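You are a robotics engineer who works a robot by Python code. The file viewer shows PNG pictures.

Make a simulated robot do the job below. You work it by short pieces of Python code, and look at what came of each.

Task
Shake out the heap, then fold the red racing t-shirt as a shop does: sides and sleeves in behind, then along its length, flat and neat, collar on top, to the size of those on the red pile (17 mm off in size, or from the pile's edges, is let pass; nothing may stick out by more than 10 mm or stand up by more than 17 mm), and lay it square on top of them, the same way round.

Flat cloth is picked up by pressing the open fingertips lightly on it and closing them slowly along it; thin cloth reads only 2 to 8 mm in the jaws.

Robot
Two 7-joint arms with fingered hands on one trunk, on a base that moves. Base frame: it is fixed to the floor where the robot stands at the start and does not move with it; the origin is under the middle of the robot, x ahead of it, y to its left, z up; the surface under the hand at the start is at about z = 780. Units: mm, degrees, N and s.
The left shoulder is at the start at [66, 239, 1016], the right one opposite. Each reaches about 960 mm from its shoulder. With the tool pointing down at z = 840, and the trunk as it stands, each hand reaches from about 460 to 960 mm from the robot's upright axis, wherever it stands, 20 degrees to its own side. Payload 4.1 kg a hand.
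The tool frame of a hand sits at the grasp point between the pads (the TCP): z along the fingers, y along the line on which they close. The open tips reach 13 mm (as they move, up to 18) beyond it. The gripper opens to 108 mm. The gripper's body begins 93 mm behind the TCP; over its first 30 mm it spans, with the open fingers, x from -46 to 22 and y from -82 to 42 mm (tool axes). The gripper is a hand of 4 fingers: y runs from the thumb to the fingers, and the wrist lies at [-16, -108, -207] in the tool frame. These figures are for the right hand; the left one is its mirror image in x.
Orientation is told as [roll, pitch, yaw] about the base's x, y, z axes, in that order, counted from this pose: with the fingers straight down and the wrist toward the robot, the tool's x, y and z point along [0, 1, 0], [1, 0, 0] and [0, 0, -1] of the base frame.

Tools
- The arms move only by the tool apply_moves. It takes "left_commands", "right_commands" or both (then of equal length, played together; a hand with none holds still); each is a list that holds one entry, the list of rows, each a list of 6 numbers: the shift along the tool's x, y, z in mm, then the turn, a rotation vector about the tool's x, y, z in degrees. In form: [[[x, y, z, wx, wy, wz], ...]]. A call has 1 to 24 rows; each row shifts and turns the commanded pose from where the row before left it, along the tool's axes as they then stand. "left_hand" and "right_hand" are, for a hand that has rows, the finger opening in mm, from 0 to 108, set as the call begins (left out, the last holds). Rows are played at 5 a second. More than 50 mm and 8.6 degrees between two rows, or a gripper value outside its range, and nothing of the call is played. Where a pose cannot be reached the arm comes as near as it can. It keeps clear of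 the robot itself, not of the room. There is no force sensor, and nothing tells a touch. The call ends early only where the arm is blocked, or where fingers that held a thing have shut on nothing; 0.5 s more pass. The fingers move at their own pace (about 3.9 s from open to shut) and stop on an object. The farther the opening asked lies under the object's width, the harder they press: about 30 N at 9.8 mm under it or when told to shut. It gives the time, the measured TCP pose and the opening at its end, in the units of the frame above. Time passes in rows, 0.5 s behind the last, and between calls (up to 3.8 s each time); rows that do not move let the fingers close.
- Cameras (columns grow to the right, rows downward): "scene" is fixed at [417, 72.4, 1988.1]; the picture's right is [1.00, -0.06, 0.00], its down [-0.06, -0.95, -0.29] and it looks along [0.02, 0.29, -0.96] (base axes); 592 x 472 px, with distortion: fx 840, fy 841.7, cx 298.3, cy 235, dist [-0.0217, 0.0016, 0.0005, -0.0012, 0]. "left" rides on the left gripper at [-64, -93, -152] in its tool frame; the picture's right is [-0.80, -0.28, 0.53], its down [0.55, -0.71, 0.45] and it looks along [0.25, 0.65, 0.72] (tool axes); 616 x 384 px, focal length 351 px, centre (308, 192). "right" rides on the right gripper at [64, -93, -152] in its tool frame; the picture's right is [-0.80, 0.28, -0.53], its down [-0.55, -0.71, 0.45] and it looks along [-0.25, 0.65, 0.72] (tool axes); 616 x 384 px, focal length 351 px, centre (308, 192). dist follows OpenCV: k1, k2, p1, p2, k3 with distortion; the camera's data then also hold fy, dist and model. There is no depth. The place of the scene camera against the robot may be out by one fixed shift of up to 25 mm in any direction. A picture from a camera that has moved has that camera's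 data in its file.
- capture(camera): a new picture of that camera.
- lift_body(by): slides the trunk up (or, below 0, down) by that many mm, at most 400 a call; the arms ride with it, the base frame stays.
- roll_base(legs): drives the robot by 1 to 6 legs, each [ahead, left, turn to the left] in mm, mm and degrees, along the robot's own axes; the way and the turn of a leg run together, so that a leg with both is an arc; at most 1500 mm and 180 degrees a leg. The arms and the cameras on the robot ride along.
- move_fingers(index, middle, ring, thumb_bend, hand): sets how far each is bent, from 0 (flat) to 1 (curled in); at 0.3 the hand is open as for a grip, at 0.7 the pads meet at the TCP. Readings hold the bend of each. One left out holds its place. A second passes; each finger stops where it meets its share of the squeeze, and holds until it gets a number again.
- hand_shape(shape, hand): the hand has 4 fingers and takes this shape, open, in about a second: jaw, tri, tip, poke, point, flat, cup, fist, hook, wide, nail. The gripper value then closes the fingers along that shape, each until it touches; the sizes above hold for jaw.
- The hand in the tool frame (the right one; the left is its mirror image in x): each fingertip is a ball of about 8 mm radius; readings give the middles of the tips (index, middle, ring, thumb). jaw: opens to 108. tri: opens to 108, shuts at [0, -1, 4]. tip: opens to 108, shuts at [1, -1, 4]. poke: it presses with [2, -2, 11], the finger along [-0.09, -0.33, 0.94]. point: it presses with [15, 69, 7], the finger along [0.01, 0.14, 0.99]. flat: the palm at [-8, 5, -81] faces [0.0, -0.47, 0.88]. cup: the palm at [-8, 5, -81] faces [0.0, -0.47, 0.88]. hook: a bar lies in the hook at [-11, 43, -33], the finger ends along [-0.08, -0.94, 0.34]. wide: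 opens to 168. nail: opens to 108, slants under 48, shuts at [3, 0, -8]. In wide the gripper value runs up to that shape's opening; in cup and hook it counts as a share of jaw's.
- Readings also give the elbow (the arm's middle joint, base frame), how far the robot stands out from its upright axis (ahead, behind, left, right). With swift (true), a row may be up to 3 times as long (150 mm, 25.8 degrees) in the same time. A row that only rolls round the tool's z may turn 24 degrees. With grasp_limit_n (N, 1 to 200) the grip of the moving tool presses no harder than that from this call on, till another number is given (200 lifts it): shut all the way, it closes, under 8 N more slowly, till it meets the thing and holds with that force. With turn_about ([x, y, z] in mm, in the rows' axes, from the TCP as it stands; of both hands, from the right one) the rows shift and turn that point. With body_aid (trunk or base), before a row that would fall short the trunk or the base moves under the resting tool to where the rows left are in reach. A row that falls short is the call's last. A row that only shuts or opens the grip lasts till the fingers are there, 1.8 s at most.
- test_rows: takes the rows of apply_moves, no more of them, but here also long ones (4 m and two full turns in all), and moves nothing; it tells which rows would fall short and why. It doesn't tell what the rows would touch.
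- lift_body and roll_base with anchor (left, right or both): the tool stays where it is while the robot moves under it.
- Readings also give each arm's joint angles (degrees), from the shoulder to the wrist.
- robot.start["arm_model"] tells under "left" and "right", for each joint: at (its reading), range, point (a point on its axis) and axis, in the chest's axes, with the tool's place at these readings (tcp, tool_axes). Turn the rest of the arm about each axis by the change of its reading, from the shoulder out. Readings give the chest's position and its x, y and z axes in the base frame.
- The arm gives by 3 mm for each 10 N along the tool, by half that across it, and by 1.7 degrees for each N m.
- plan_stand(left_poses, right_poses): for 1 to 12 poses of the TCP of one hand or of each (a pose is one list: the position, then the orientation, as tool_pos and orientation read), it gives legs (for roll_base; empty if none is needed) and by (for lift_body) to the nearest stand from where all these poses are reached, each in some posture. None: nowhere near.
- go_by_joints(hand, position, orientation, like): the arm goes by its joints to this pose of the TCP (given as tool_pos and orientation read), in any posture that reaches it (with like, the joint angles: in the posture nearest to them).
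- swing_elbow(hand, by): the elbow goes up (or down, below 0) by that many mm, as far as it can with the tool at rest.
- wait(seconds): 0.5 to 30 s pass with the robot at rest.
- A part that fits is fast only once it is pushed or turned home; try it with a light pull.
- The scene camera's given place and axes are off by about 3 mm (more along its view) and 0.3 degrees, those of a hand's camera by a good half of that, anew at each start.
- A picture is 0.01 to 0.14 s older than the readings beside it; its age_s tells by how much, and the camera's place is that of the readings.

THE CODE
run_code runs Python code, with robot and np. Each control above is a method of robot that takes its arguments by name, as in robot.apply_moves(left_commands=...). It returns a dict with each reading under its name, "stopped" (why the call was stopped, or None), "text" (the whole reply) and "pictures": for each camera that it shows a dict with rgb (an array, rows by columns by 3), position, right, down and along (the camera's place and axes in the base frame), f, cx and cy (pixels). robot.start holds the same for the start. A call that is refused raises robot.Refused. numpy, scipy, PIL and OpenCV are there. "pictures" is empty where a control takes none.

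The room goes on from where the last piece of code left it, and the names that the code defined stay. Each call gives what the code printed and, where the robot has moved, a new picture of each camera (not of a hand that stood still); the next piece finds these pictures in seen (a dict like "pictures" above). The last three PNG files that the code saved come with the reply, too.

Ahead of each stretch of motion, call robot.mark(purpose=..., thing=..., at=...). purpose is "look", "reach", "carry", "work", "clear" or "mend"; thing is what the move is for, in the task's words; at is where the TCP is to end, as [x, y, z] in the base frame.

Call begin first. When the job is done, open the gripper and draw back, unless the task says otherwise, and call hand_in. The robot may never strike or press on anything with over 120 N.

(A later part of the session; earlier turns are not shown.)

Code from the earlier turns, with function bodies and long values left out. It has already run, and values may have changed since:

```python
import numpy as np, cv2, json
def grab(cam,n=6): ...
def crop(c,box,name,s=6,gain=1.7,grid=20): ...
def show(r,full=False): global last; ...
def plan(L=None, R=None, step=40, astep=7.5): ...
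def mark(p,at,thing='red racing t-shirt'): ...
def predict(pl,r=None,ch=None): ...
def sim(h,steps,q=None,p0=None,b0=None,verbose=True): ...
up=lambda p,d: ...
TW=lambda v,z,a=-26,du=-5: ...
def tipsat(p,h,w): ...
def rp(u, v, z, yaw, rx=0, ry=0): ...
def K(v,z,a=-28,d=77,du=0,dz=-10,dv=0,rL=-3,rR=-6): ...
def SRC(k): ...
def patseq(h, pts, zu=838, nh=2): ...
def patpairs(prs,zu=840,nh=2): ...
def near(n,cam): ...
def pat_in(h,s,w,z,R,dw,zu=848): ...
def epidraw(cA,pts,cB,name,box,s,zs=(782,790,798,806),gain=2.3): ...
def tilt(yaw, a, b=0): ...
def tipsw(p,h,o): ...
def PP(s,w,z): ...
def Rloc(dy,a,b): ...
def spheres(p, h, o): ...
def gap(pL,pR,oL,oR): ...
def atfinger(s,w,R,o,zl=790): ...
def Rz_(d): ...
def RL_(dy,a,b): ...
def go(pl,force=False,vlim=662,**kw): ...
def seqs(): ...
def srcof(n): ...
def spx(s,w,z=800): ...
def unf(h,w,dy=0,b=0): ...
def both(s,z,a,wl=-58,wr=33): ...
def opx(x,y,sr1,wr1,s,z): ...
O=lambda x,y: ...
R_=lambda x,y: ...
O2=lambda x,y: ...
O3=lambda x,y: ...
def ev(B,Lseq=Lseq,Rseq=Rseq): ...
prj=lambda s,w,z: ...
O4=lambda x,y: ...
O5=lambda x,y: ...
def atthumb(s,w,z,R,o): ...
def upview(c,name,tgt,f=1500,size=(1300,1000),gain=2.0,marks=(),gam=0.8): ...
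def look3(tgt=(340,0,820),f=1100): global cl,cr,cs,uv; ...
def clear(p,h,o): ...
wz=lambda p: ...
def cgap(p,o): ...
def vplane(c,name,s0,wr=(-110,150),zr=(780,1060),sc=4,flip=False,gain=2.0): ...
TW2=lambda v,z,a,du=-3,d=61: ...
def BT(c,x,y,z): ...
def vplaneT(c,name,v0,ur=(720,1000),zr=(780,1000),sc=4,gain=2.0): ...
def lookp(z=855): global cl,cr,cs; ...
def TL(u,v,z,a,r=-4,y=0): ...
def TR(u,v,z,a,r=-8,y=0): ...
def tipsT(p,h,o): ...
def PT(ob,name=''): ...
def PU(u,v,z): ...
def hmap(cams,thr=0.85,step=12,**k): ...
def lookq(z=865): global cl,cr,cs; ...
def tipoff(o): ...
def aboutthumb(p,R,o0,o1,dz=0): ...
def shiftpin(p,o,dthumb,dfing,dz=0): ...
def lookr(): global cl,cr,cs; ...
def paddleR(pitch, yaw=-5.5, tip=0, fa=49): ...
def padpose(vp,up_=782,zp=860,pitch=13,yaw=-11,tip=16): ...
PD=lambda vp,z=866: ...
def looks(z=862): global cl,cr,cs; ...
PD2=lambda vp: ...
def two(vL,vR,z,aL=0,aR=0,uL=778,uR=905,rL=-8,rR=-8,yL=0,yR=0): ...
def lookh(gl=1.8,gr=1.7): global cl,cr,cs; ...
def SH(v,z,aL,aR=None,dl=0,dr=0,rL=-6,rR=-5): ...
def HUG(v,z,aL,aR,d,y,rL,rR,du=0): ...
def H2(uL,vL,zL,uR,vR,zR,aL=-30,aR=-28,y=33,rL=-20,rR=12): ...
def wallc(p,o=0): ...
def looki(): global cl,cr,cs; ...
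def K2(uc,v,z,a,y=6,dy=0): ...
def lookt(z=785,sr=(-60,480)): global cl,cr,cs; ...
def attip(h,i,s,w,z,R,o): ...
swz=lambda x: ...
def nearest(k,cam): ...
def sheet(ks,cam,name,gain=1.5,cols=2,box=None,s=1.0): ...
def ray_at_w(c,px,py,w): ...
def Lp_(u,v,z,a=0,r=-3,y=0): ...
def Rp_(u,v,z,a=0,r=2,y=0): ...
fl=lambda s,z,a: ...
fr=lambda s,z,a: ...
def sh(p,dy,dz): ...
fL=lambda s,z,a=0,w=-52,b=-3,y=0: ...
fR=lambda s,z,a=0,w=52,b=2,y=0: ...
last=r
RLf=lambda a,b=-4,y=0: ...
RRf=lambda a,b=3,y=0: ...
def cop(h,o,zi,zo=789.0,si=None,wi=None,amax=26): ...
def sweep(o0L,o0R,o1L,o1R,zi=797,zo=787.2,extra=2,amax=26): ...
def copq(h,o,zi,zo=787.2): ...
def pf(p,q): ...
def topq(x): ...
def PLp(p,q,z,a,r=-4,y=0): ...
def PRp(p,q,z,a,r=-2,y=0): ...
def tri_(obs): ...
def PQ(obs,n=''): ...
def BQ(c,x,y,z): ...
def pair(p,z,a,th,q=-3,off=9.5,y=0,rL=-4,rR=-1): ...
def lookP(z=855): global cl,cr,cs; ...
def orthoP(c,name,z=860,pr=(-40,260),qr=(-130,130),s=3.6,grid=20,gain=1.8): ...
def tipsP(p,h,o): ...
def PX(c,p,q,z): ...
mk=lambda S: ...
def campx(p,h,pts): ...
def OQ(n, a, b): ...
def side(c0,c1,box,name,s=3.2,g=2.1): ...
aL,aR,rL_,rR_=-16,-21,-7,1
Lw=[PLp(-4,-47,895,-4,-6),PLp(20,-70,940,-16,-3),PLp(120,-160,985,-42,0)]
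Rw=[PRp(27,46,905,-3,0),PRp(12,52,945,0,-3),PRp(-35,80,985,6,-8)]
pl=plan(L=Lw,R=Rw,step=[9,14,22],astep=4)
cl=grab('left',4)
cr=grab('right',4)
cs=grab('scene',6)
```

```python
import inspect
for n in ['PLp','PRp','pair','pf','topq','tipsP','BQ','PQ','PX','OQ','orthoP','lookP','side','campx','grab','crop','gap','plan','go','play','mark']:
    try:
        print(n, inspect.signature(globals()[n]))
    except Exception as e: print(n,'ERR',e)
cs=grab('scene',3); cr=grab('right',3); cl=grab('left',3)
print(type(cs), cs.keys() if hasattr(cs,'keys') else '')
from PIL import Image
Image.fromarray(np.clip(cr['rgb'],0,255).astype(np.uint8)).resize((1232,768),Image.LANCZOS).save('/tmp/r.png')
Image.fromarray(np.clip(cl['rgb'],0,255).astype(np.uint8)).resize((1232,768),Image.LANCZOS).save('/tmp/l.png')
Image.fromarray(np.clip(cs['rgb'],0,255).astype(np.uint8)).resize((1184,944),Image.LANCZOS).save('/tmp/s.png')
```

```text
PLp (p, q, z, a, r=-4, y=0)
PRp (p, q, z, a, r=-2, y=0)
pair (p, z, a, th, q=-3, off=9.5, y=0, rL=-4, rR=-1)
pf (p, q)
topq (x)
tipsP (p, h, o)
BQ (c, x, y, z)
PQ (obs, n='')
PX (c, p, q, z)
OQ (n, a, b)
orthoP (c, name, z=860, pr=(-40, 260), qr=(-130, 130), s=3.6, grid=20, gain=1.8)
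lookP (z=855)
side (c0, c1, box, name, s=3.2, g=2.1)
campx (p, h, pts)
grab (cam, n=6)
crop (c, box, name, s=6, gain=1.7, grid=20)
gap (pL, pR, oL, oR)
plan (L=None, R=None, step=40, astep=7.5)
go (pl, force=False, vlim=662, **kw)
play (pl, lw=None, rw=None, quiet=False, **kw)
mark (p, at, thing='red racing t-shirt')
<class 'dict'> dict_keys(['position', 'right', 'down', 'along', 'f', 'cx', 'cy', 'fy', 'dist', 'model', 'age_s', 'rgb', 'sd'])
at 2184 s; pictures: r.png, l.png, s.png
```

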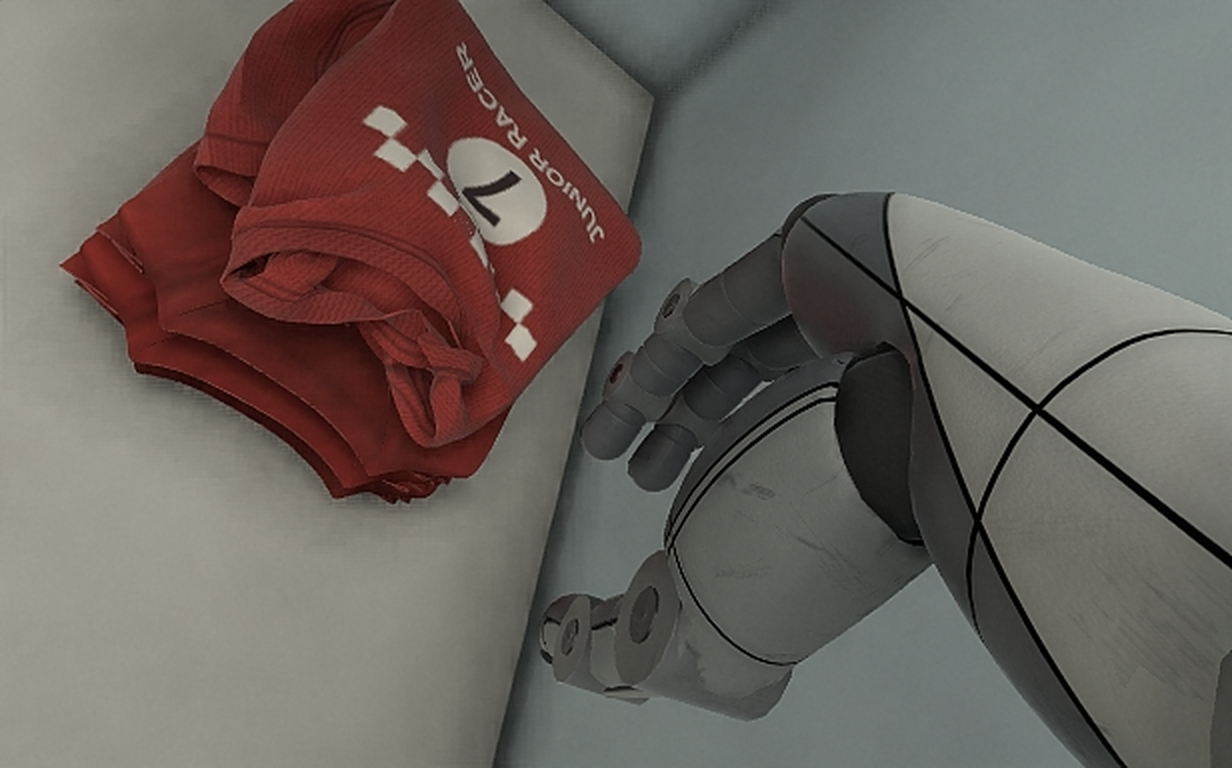

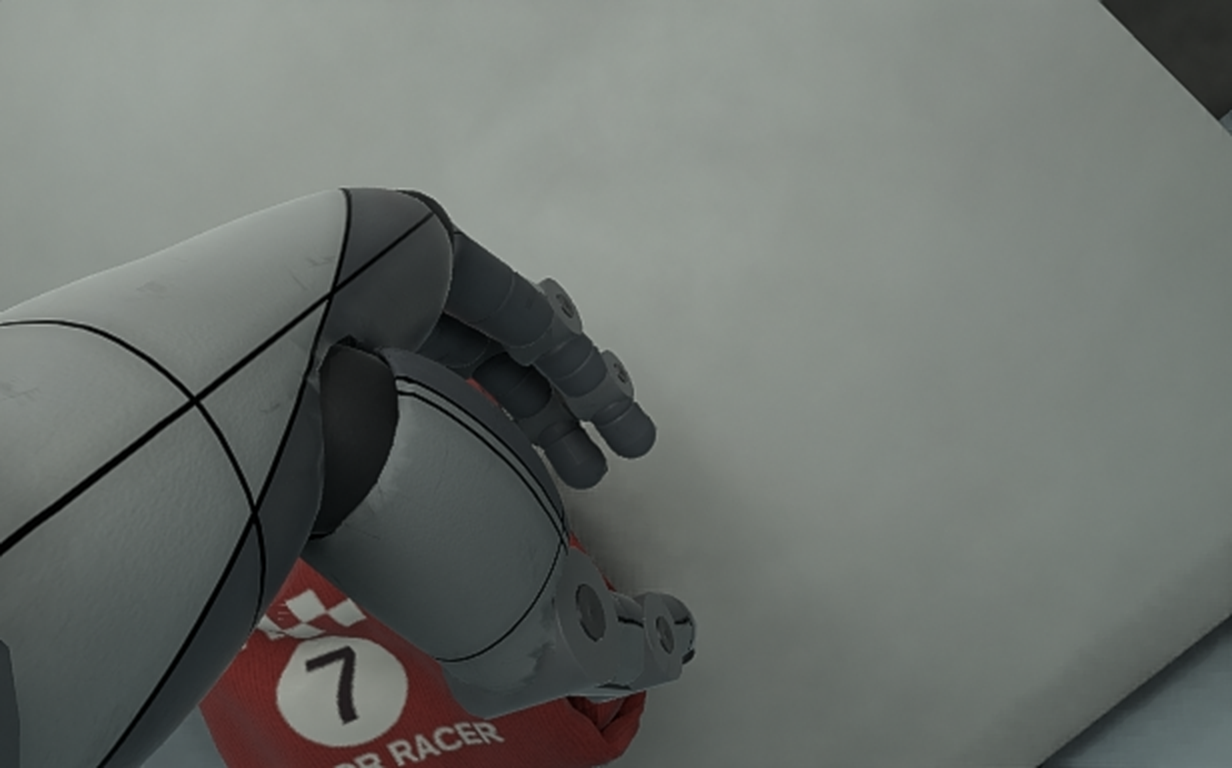

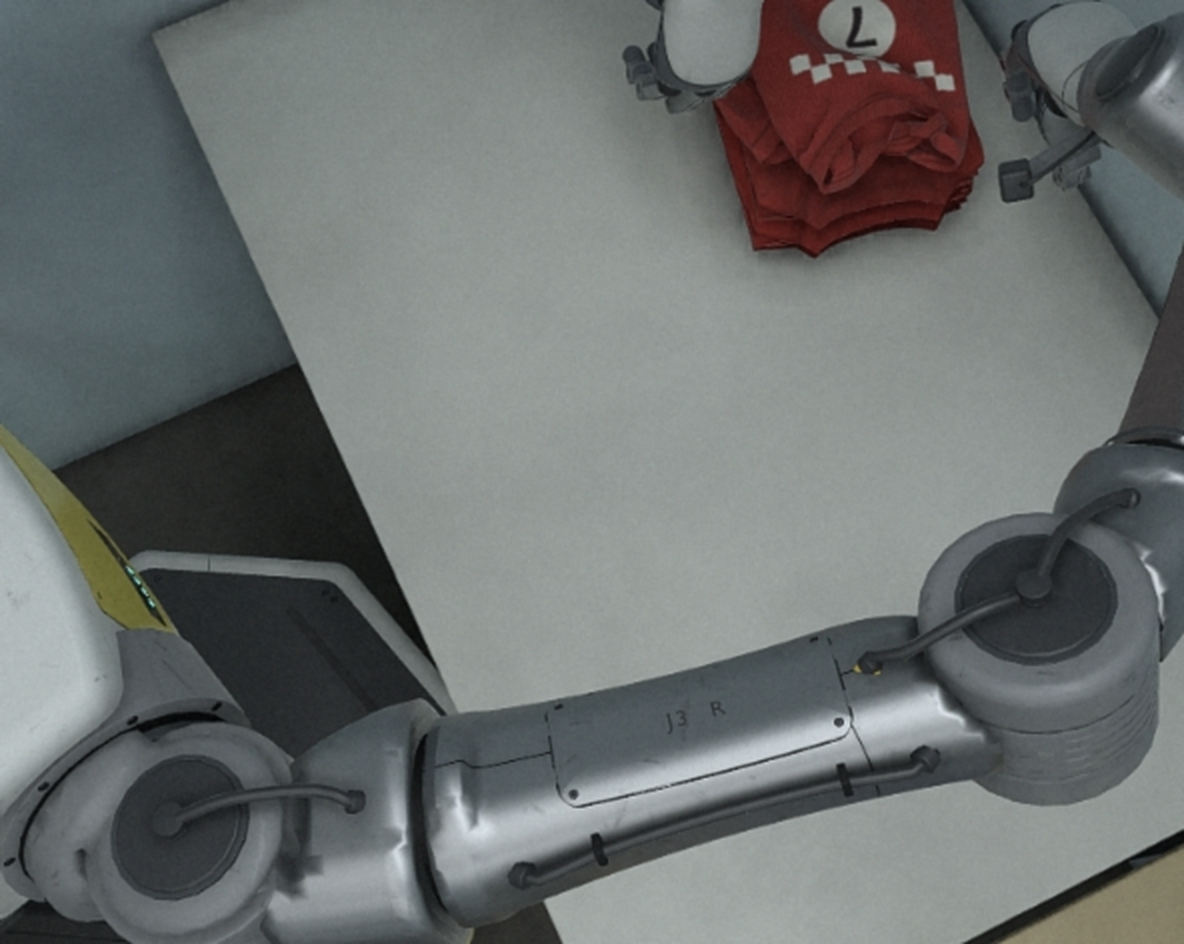

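```python
orthoP(cr,'or',z=872)
orthoP(cs,'os',z=872)
crop(cr,(10,0,340,270),'rc',s=4,gain=2.0,grid=0) if False else None
im=np.clip(cr['rgb'].astype(float)*2.0,0,255).astype(np.uint8)
Image.fromarray(im[0:270,10:340]).resize((1320,1080),Image.LANCZOS).save('/tmp/rc.png')
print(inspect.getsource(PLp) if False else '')
print(last.keys() if hasattr(last,'keys') else last)
```

```text
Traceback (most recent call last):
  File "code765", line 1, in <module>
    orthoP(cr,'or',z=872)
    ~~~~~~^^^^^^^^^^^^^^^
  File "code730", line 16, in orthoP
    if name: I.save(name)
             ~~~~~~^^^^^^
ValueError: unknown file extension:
at 2184 s; pictures: none, as the robot has not moved
```

```python
orthoP(cr,'/tmp/or.png',z=872)
orthoP(cs,'/tmp/os.png',z=872)
im=np.clip(cr['rgb'].astype(float)*2.0,0,255).astype(np.uint8)
Image.fromarray(im[0:270,10:340]).resize((1320,1080),Image.LANCZOS).save('/tmp/rc.png')
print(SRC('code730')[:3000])
```

```text
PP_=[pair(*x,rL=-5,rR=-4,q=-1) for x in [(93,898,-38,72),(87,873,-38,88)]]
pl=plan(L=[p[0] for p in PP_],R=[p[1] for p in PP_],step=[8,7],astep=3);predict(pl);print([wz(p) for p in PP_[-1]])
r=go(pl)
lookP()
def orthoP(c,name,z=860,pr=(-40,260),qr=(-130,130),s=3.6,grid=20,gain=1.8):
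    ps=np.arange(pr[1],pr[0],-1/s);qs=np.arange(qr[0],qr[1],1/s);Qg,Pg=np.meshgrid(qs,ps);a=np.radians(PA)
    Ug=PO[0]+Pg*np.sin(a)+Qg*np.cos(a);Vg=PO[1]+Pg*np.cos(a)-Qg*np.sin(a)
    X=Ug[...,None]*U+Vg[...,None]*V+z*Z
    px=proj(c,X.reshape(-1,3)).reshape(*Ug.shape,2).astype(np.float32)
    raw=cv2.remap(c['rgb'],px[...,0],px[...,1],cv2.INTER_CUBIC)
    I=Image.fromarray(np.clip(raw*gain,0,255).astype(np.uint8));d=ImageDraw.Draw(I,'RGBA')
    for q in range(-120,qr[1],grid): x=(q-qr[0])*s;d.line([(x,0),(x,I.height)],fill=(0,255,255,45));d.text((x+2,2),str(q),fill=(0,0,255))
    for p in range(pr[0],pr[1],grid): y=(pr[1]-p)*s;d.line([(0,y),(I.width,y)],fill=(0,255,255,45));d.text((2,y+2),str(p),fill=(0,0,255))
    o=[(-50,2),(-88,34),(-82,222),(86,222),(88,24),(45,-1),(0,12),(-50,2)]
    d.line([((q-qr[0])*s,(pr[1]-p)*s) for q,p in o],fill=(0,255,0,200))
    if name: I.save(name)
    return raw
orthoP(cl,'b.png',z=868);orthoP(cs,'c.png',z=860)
at 2184 s; pictures: or.png, os.png, rc.png
```

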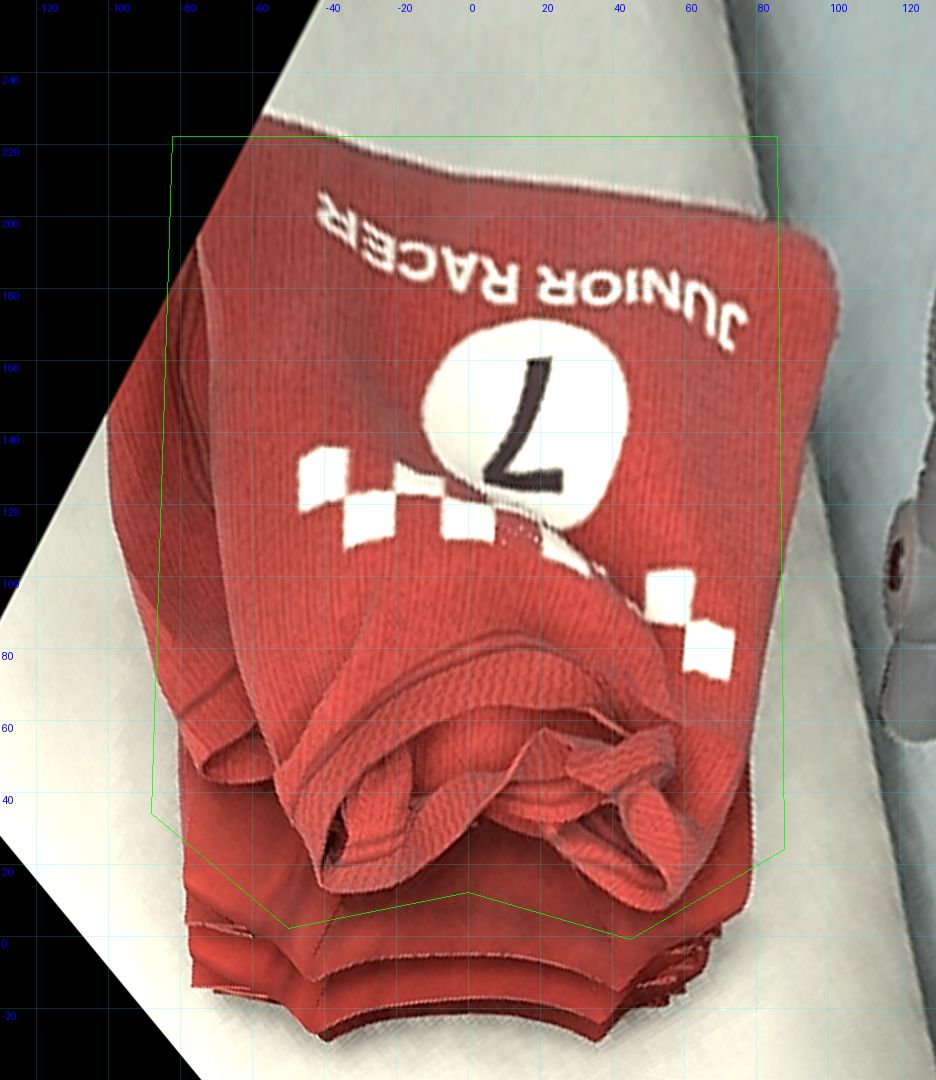

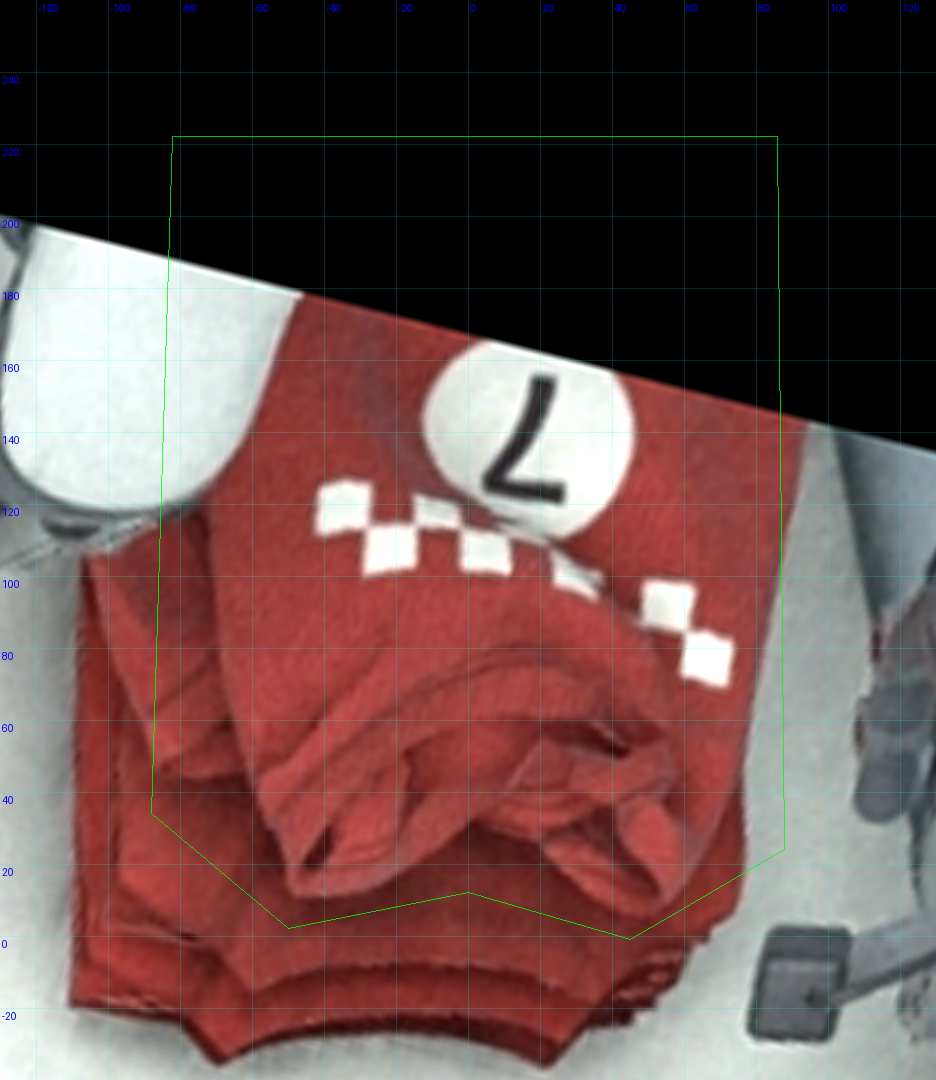

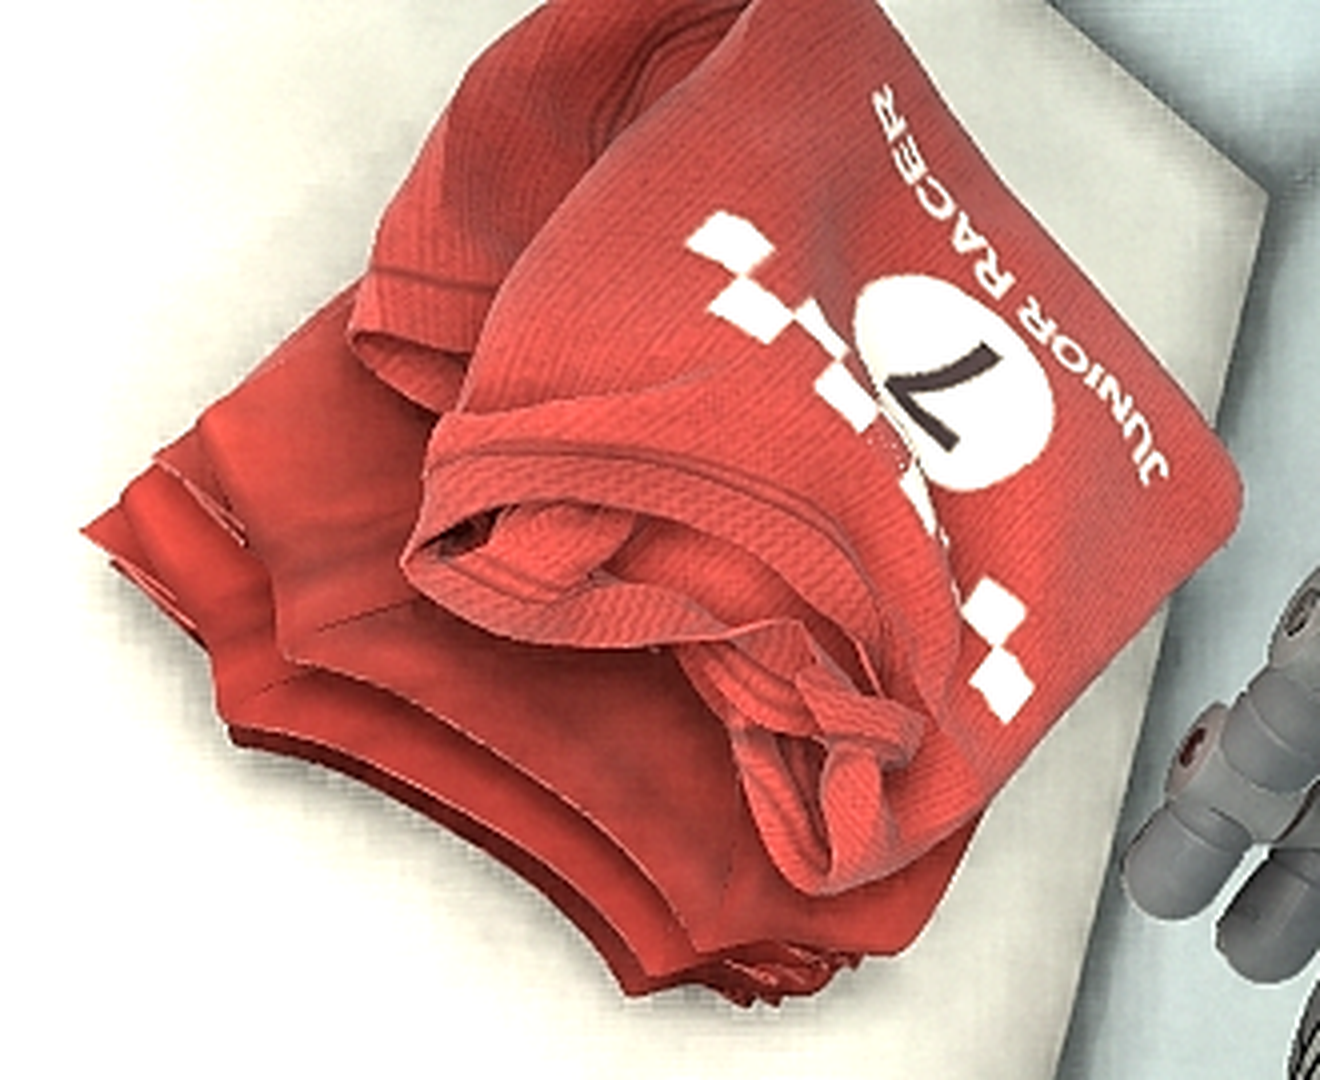

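```python
import re
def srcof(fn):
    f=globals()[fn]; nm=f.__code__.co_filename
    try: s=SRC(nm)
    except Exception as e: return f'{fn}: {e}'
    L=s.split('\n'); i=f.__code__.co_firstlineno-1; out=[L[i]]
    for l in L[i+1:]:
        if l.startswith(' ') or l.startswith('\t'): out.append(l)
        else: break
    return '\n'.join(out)
for n in ['PLp','PRp','pair','pf','topq','tipsP','BQ','PQ','PX','OQ','lookP','side','campx','gap','wz','up','plan','go','play','predict','sim','show','tips','mark','sync']:
    print(srcof(n)); 
```

```text
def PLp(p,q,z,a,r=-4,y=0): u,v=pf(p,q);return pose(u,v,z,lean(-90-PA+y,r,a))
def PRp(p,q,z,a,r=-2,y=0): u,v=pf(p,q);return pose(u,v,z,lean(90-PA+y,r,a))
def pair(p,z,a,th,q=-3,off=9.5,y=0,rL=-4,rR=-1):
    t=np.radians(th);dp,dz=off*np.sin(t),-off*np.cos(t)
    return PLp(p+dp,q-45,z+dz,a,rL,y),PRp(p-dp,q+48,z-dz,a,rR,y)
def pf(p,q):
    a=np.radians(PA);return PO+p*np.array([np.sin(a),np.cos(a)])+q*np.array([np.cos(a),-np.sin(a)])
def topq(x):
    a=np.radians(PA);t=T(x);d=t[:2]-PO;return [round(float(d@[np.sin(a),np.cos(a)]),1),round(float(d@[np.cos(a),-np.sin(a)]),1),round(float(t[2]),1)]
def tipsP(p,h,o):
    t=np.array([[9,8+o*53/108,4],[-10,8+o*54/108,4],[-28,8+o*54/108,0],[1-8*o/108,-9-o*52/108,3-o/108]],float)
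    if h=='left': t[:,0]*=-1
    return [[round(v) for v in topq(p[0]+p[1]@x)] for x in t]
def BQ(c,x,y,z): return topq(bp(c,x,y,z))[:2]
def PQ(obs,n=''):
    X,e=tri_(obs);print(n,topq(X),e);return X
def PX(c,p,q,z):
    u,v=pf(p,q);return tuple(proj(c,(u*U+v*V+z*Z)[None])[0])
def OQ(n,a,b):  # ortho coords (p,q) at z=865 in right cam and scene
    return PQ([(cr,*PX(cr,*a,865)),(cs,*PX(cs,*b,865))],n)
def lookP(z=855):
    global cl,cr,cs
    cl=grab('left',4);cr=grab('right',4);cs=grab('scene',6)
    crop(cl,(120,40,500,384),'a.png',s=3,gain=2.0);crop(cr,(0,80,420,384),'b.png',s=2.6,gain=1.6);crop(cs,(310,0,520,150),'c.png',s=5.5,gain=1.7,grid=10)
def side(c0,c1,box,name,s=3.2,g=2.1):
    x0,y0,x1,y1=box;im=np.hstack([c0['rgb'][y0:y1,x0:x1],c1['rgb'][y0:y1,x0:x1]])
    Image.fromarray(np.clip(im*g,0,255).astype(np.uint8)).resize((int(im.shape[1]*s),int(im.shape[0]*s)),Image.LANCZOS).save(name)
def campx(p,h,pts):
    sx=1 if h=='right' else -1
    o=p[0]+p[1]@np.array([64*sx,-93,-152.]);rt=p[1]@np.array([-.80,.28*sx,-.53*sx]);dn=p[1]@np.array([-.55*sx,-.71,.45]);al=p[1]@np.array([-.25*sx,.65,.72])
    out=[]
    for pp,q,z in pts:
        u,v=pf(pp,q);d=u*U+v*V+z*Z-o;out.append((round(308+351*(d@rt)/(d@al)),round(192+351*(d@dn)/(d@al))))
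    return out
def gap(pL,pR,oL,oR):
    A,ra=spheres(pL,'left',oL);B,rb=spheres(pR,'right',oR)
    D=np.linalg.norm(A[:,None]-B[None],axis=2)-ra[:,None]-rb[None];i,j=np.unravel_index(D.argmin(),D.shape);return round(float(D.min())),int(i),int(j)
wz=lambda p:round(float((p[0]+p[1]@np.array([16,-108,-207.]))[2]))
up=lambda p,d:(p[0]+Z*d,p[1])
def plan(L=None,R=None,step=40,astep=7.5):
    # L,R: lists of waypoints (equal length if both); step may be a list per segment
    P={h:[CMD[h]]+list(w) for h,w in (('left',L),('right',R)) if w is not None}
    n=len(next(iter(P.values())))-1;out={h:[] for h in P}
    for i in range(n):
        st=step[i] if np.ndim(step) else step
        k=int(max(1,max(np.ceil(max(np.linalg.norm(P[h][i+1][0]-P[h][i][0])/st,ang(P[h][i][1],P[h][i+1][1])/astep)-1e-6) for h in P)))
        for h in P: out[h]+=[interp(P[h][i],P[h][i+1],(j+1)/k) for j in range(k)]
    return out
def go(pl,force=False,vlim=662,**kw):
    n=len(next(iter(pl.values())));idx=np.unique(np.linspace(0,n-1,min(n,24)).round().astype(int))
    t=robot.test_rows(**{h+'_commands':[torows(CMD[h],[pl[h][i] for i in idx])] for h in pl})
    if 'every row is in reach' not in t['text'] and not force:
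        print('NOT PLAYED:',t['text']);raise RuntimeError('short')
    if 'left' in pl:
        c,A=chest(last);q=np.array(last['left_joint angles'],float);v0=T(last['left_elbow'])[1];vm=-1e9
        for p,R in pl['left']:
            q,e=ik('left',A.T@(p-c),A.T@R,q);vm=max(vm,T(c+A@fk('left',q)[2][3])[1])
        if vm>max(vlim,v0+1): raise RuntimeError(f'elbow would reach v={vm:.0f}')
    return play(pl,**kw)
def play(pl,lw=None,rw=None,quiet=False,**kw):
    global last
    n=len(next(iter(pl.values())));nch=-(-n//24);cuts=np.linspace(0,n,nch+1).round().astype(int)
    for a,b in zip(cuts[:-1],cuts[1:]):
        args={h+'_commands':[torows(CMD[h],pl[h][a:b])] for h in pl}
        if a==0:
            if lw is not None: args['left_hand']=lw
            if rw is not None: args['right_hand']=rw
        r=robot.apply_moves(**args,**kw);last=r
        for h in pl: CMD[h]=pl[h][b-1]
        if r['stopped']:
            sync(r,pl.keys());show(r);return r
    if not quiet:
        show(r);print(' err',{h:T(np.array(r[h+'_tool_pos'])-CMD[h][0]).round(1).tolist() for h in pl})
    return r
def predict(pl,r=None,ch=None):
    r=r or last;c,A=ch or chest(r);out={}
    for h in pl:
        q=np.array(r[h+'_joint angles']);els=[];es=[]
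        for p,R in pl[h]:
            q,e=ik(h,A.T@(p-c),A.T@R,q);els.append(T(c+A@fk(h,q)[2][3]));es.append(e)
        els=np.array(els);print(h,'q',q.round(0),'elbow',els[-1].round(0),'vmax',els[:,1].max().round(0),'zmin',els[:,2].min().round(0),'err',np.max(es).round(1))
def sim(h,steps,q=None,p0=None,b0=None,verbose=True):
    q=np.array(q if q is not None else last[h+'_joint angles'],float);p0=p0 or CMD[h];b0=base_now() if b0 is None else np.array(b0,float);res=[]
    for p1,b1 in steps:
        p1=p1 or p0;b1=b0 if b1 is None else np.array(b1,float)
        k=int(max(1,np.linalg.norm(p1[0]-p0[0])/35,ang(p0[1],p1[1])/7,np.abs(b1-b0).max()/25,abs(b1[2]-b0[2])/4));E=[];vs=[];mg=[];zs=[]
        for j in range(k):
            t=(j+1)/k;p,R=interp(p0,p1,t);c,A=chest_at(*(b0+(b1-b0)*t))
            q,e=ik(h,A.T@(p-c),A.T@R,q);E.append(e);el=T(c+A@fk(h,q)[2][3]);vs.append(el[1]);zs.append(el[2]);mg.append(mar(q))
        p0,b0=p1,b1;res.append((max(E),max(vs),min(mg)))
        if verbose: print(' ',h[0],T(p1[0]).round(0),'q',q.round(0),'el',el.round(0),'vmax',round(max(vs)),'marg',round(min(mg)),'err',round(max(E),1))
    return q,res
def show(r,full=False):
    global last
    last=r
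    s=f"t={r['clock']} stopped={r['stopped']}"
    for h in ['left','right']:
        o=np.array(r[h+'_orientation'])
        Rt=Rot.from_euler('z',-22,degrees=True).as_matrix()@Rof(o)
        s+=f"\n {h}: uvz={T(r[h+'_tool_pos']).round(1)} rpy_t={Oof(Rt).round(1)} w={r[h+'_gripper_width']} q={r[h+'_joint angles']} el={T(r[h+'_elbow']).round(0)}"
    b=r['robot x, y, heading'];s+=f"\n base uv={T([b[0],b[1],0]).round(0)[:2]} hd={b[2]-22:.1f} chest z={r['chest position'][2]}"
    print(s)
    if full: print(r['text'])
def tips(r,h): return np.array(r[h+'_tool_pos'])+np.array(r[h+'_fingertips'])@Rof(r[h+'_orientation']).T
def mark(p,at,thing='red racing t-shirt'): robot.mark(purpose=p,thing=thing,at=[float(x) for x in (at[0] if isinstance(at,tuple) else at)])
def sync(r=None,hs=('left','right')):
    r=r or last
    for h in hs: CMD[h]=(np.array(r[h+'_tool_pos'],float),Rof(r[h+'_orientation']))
at 2184 s; pictures: none, as the robot has not moved
```

```python
show(last)
def body(p,h):
    sx=1 if h=='right' else -1
    f=lambda v:[round(x) for x in topq(p[0]+p[1]@np.array(v,float))]
    return dict(wrist=f([-16*sx,-108,-207]),cam=f([64*sx,-93,-152]),palm=f([-8*sx,5,-81]))
for a in (-42,-20,0,20):
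    p=PLp(190,60,870,a);print('L',a,body(p,'left'),tipsP(p,'left',50));sim('left',[(up(p,80),None),(p,None)],verbose=True)
for a in (-20,0,20):
    p=PRp(190,70,870,a,-12);print('R',a,body(p,'right'),tipsP(p,'right',50));sim('right',[(up(p,80),None),(p,None)],verbose=True)
print(srcof('lean'))
```

```text
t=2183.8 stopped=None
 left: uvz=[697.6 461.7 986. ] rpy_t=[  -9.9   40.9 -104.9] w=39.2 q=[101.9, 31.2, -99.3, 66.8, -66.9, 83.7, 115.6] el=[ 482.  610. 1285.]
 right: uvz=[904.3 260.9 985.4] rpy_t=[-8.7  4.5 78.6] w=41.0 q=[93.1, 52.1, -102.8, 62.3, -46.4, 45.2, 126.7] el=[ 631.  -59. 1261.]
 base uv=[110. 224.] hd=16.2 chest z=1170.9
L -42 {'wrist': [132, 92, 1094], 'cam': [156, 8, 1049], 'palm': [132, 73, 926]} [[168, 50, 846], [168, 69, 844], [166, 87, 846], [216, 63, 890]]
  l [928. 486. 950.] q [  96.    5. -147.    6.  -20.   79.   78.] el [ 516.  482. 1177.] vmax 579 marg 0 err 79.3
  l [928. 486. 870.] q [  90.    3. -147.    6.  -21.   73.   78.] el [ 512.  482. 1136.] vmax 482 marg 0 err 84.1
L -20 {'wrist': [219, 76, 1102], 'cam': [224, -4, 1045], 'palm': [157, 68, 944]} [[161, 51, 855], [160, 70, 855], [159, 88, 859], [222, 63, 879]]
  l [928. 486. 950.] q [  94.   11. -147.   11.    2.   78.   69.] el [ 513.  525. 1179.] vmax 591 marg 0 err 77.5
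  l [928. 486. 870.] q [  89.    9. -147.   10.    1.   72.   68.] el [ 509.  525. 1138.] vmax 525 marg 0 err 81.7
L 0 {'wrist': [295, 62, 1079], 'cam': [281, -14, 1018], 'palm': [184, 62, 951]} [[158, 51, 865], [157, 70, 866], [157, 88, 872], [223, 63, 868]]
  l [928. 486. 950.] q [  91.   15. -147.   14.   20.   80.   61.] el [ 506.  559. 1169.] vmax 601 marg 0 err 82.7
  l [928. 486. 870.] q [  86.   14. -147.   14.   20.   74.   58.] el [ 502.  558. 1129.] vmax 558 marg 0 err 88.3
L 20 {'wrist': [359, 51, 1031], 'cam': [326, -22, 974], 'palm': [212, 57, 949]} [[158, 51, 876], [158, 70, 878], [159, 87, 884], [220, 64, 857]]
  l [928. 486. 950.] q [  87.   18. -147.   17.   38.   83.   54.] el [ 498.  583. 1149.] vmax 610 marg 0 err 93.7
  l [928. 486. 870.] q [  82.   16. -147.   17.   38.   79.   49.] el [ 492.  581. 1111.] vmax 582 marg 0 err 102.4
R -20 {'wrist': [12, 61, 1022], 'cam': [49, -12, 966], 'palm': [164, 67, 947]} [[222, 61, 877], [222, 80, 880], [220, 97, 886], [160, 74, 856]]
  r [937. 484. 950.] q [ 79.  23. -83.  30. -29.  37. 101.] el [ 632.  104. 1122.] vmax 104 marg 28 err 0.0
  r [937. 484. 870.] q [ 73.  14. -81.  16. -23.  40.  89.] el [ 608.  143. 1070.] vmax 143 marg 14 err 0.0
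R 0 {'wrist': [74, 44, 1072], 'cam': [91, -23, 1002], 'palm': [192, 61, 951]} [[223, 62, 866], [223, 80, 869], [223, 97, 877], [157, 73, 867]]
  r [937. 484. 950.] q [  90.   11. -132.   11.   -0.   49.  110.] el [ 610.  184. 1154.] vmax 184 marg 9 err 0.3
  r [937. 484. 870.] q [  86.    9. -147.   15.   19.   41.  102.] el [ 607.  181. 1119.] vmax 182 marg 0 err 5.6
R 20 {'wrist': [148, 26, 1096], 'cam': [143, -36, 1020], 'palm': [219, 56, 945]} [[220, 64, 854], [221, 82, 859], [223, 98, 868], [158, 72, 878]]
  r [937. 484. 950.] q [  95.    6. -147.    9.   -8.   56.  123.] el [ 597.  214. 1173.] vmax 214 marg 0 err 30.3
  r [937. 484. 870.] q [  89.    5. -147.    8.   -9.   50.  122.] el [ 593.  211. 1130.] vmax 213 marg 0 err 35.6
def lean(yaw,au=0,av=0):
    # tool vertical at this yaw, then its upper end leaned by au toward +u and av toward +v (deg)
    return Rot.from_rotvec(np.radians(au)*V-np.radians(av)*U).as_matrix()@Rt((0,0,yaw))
at 2184 s; pictures: none, as the robot has not moved
```

```python
pts=[(230,-85,860),(140,-100,855),(55,-80,854),(20,-45,857),(140,0,880),(200,95,870)]
for (p_,q_,z_,a,r,y) in [(215,-190,930,-20,-15,70),(220,-180,940,-25,-15,90),(200,-200,920,-30,-20,60),(180,-190,930,-35,-20,50),(200,-180,920,-25,-25,90),(230,-170,930,-30,-15,75)]:
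    p=PLp(p_,q_,z_,a,r,y);print((p_,q_,z_,a,r,y),body(p,'left'),campx(p,'left',pts));sim('left',[(p,None)],verbose=True)
```

```text
(215, -190, 930, -20, -15, 70) {'wrist': [188, -324, 1120], 'cam': [135, -324, 1037], 'palm': [189, -198, 1007]} [(323, 217), (381, 128), (415, 19), (404, -26), (305, 93), (263, 128)]
  l [687. 558. 930.] q [ 119.   48. -147.   97.  -64.   -2.  172.] el [ 389.  681. 1392.] vmax 736 marg 0 err 49.2
(220, -180, 940, -25, -15, 90) {'wrist': [144, -322, 1110], 'cam': [97, -294, 1028], 'palm': [190, -189, 1015]} [(372, 197), (458, 118), (540, -16), (546, -89), (383, 52), (335, 75)]
  l [698. 561. 940.] q [  35.   25.  -11.  115. -164.   91.  172.] el [321. 671. 911.] vmax 753 marg 0 err 5.9
(200, -200, 920, -30, -20, 60) {'wrist': [150, -335, 1105], 'cam': [118, -343, 1012], 'palm': [159, -211, 990]} [(306, 228), (334, 131), (338, 21), (319, -19), (262, 116), (239, 156)]
  l [674. 545. 920.] q [  50.   49.  -40.  113. -140.   75.  172.] el [ 324.  776. 1044.] vmax 781 marg 0 err 0.0
(180, -190, 930, -35, -20, 50) {'wrist': [123, -310, 1123], 'cam': [104, -332, 1029], 'palm': [132, -198, 995]} [(311, 257), (323, 159), (306, 54), (279, 18), (244, 154), (224, 195)]
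  l [680. 524. 930.] q [  65.   50.  -57.  109. -132.   74.  172.] el [ 369.  769. 1121.] vmax 769 marg 0 err 0.0
(200, -180, 920, -25, -25, 90) {'wrist': [124, -350, 1062], 'cam': [79, -311, 983], 'palm': [168, -202, 992]} [(359, 223), (434, 145), (510, 14), (518, -53), (376, 83), (343, 107)]
  l [694. 542. 920.] q [  28.   26.  -12.  119. -164.   77.  172.] el [276. 673. 884.] vmax 757 marg 0 err 23.2
(230, -170, 930, -30, -15, 75) {'wrist': [161, -302, 1111], 'cam': [122, -296, 1021], 'palm': [192, -176, 1002]} [(350, 192), (412, 89), (450, -54), (435, -115), (322, 52), (281, 92)]
  l [710. 569. 930.] q [  44.   38.  -27.  108. -151.   84.  172.] el [335. 735. 988.] vmax 760 marg 0 err 0.0
at 2184 s; pictures: none, as the robot has not moved
```

```python
import itertools
pts=[(230,-85,860),(140,-100,855),(55,-80,854),(190,-100,850),(140,-60,880)]
def freeL(x,y):  # free area in left cam (616x384)
    if not(8<x<608 and 8<y<376): return False
    return x>352 or y<88 or (x>300 and y<150)
def freeR(x,y): return freeL(616-x,y)
res=[]
for p_,q_,z_,a,r,y in itertools.product((100,150,200),(-170,-110,-50),(930,980),(-45,-25),(-45,-25,-5),(-30,0,20)):
    p=PLp(p_,q_,z_,a,r,y);px=campx(p,'left',pts);n=sum(freeL(*x) for x in px)
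    if n>=4:
        b=body(p,'left');res.append((n,b['cam'][1],(p_,q_,z_,a,r,y),b['cam'],px))
res.sort(key=lambda x:(-x[0],x[1]))
print(len(res))
for x in res[:14]:
    q,rs=sim('left',[(PLp(*x[2]),None)],verbose=False);print(x[0],x[2],x[3],x[4],np.round(rs[0]))
```

```text
119
5 (100, -170, 980, -25, -45, 20) [96, -345, 1053] [(464, 365), (428, 259), (372, 178), (461, 313), (381, 277)] [  0. 743.   3.]
5 (150, -170, 980, -25, -45, 20) [146, -345, 1053] [(435, 308), (401, 206), (349, 131), (432, 257), (357, 227)] [  0. 771.  12.]
5 (100, -170, 980, -45, -45, 20) [51, -339, 1050] [(442, 289), (399, 208), (331, 138), (434, 248), (357, 231)] [  0. 683.   0.]
5 (100, -110, 980, -25, -45, 20) [96, -285, 1053] [(528, 375), (484, 246), (411, 150), (526, 312), (422, 268)] [  0. 715.  10.]
5 (150, -110, 980, -25, -45, 20) [146, -285, 1053] [(491, 305), (449, 182), (382, 96), (489, 243), (393, 209)] [  0. 742.  20.]
5 (200, -110, 980, -25, -45, 20) [196, -285, 1053] [(457, 240), (417, 121), (355, 45), (454, 179), (364, 153)] [  0. 763.  32.]
5 (100, -110, 930, -45, -45, 20) [51, -279, 1000] [(471, 339), (418, 235), (328, 142), (463, 287), (362, 263)] [  0. 645.   0.]
5 (100, -110, 980, -45, -45, 20) [51, -279, 1050] [(500, 290), (453, 192), (370, 109), (494, 241), (399, 221)] [  0. 636.   0.]
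5 (150, -110, 980, -45, -45, 20) [101, -279, 1050] [(464, 241), (414, 137), (331, 55), (456, 188), (362, 172)] [  0. 674.   6.]
5 (100, -110, 980, -25, -45, 0) [114, -268, 1083] [(532, 328), (454, 221), (364, 158), (509, 269), (407, 261)] [  0. 694.  38.]
5 (150, -110, 980, -25, -45, 0) [164, -268, 1083] [(478, 274), (406, 173), (325, 118), (457, 218), (364, 214)] [  0. 723.  38.]
5 (100, -110, 980, -45, -45, 0) [61, -263, 1084] [(479, 263), (412, 182), (318, 129), (459, 218), (372, 225)] [  0. 616.  28.]
5 (150, -110, 980, -25, -25, 20) [142, -251, 1106] [(434, 327), (411, 211), (358, 126), (438, 270), (356, 230)] [  0. 713.  38.]
5 (100, -110, 980, -45, -25, 20) [40, -243, 1101] [(438, 314), (410, 219), (344, 136), (437, 266), (358, 244)] [  0. 616.  20.]
at 2184 s; pictures: none, as the robot has not moved
```

```python
p=PLp(110,-115,965,-45,-40,0)
print(campx(p,'left',pts),body(p,'left'),tipsP(p,'left',40))
pl=plan(L=[p],step=25,astep=6);predict(pl)
mark('reach',p)
r=go(pl)
cl0=cl;cl=grab('left',4);cs=grab('scene',6)
def big(c,box,name,s=3,g=2.0):
    x0,y0,x1,y1=box
    Image.fromarray(np.clip(c['rgb'][y0:y1,x0:x1]*g,0,255).astype(np.uint8)).resize((int((x1-x0)*s),int((y1-y0)*s)),Image.LANCZOS).save(name)
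crop(cl,(260,60,560,384),'a.png',s=3.6,gain=2.0)
orthoP(cs,'c.png',z=860)
```

```text
[(452, 282), (387, 198), (295, 141), (433, 235), (347, 240)] {'wrist': [20, -216, 1156], 'cam': [69, -258, 1082], 'palm': [45, -143, 1005]} [[98, -115, 938], [93, -98, 946], [86, -84, 956], [129, -118, 986]]
left q [ 106.   35. -103.   92. -104.   57.  141.] elbow [ 471.  618. 1318.] vmax 620.0 zmin 1289.0 err 0.0
t=2185.7 stopped=None
 left: uvz=[739.8 442.2 966.1] rpy_t=[ 41.2  48.1 -81.9] w=39.2 q=[107.3, 34.7, -103.8, 92.0, -103.3, 56.6, 140.7] el=[ 465.  619. 1323.]
 right: uvz=[904.1 260.9 985.7] rpy_t=[-8.7  4.5 78.5] w=41.0 q=[93.1, 52.1, -102.8, 62.3, -46.4, 45.2, 126.7] el=[ 631.  -58. 1261.]
 base uv=[110. 224.] hd=16.2 chest z=1170.9
 err {'left': [-0.8, 1.2, 1.1]}
at 2186 s; pictures: scene, left, a.png, c.png
```

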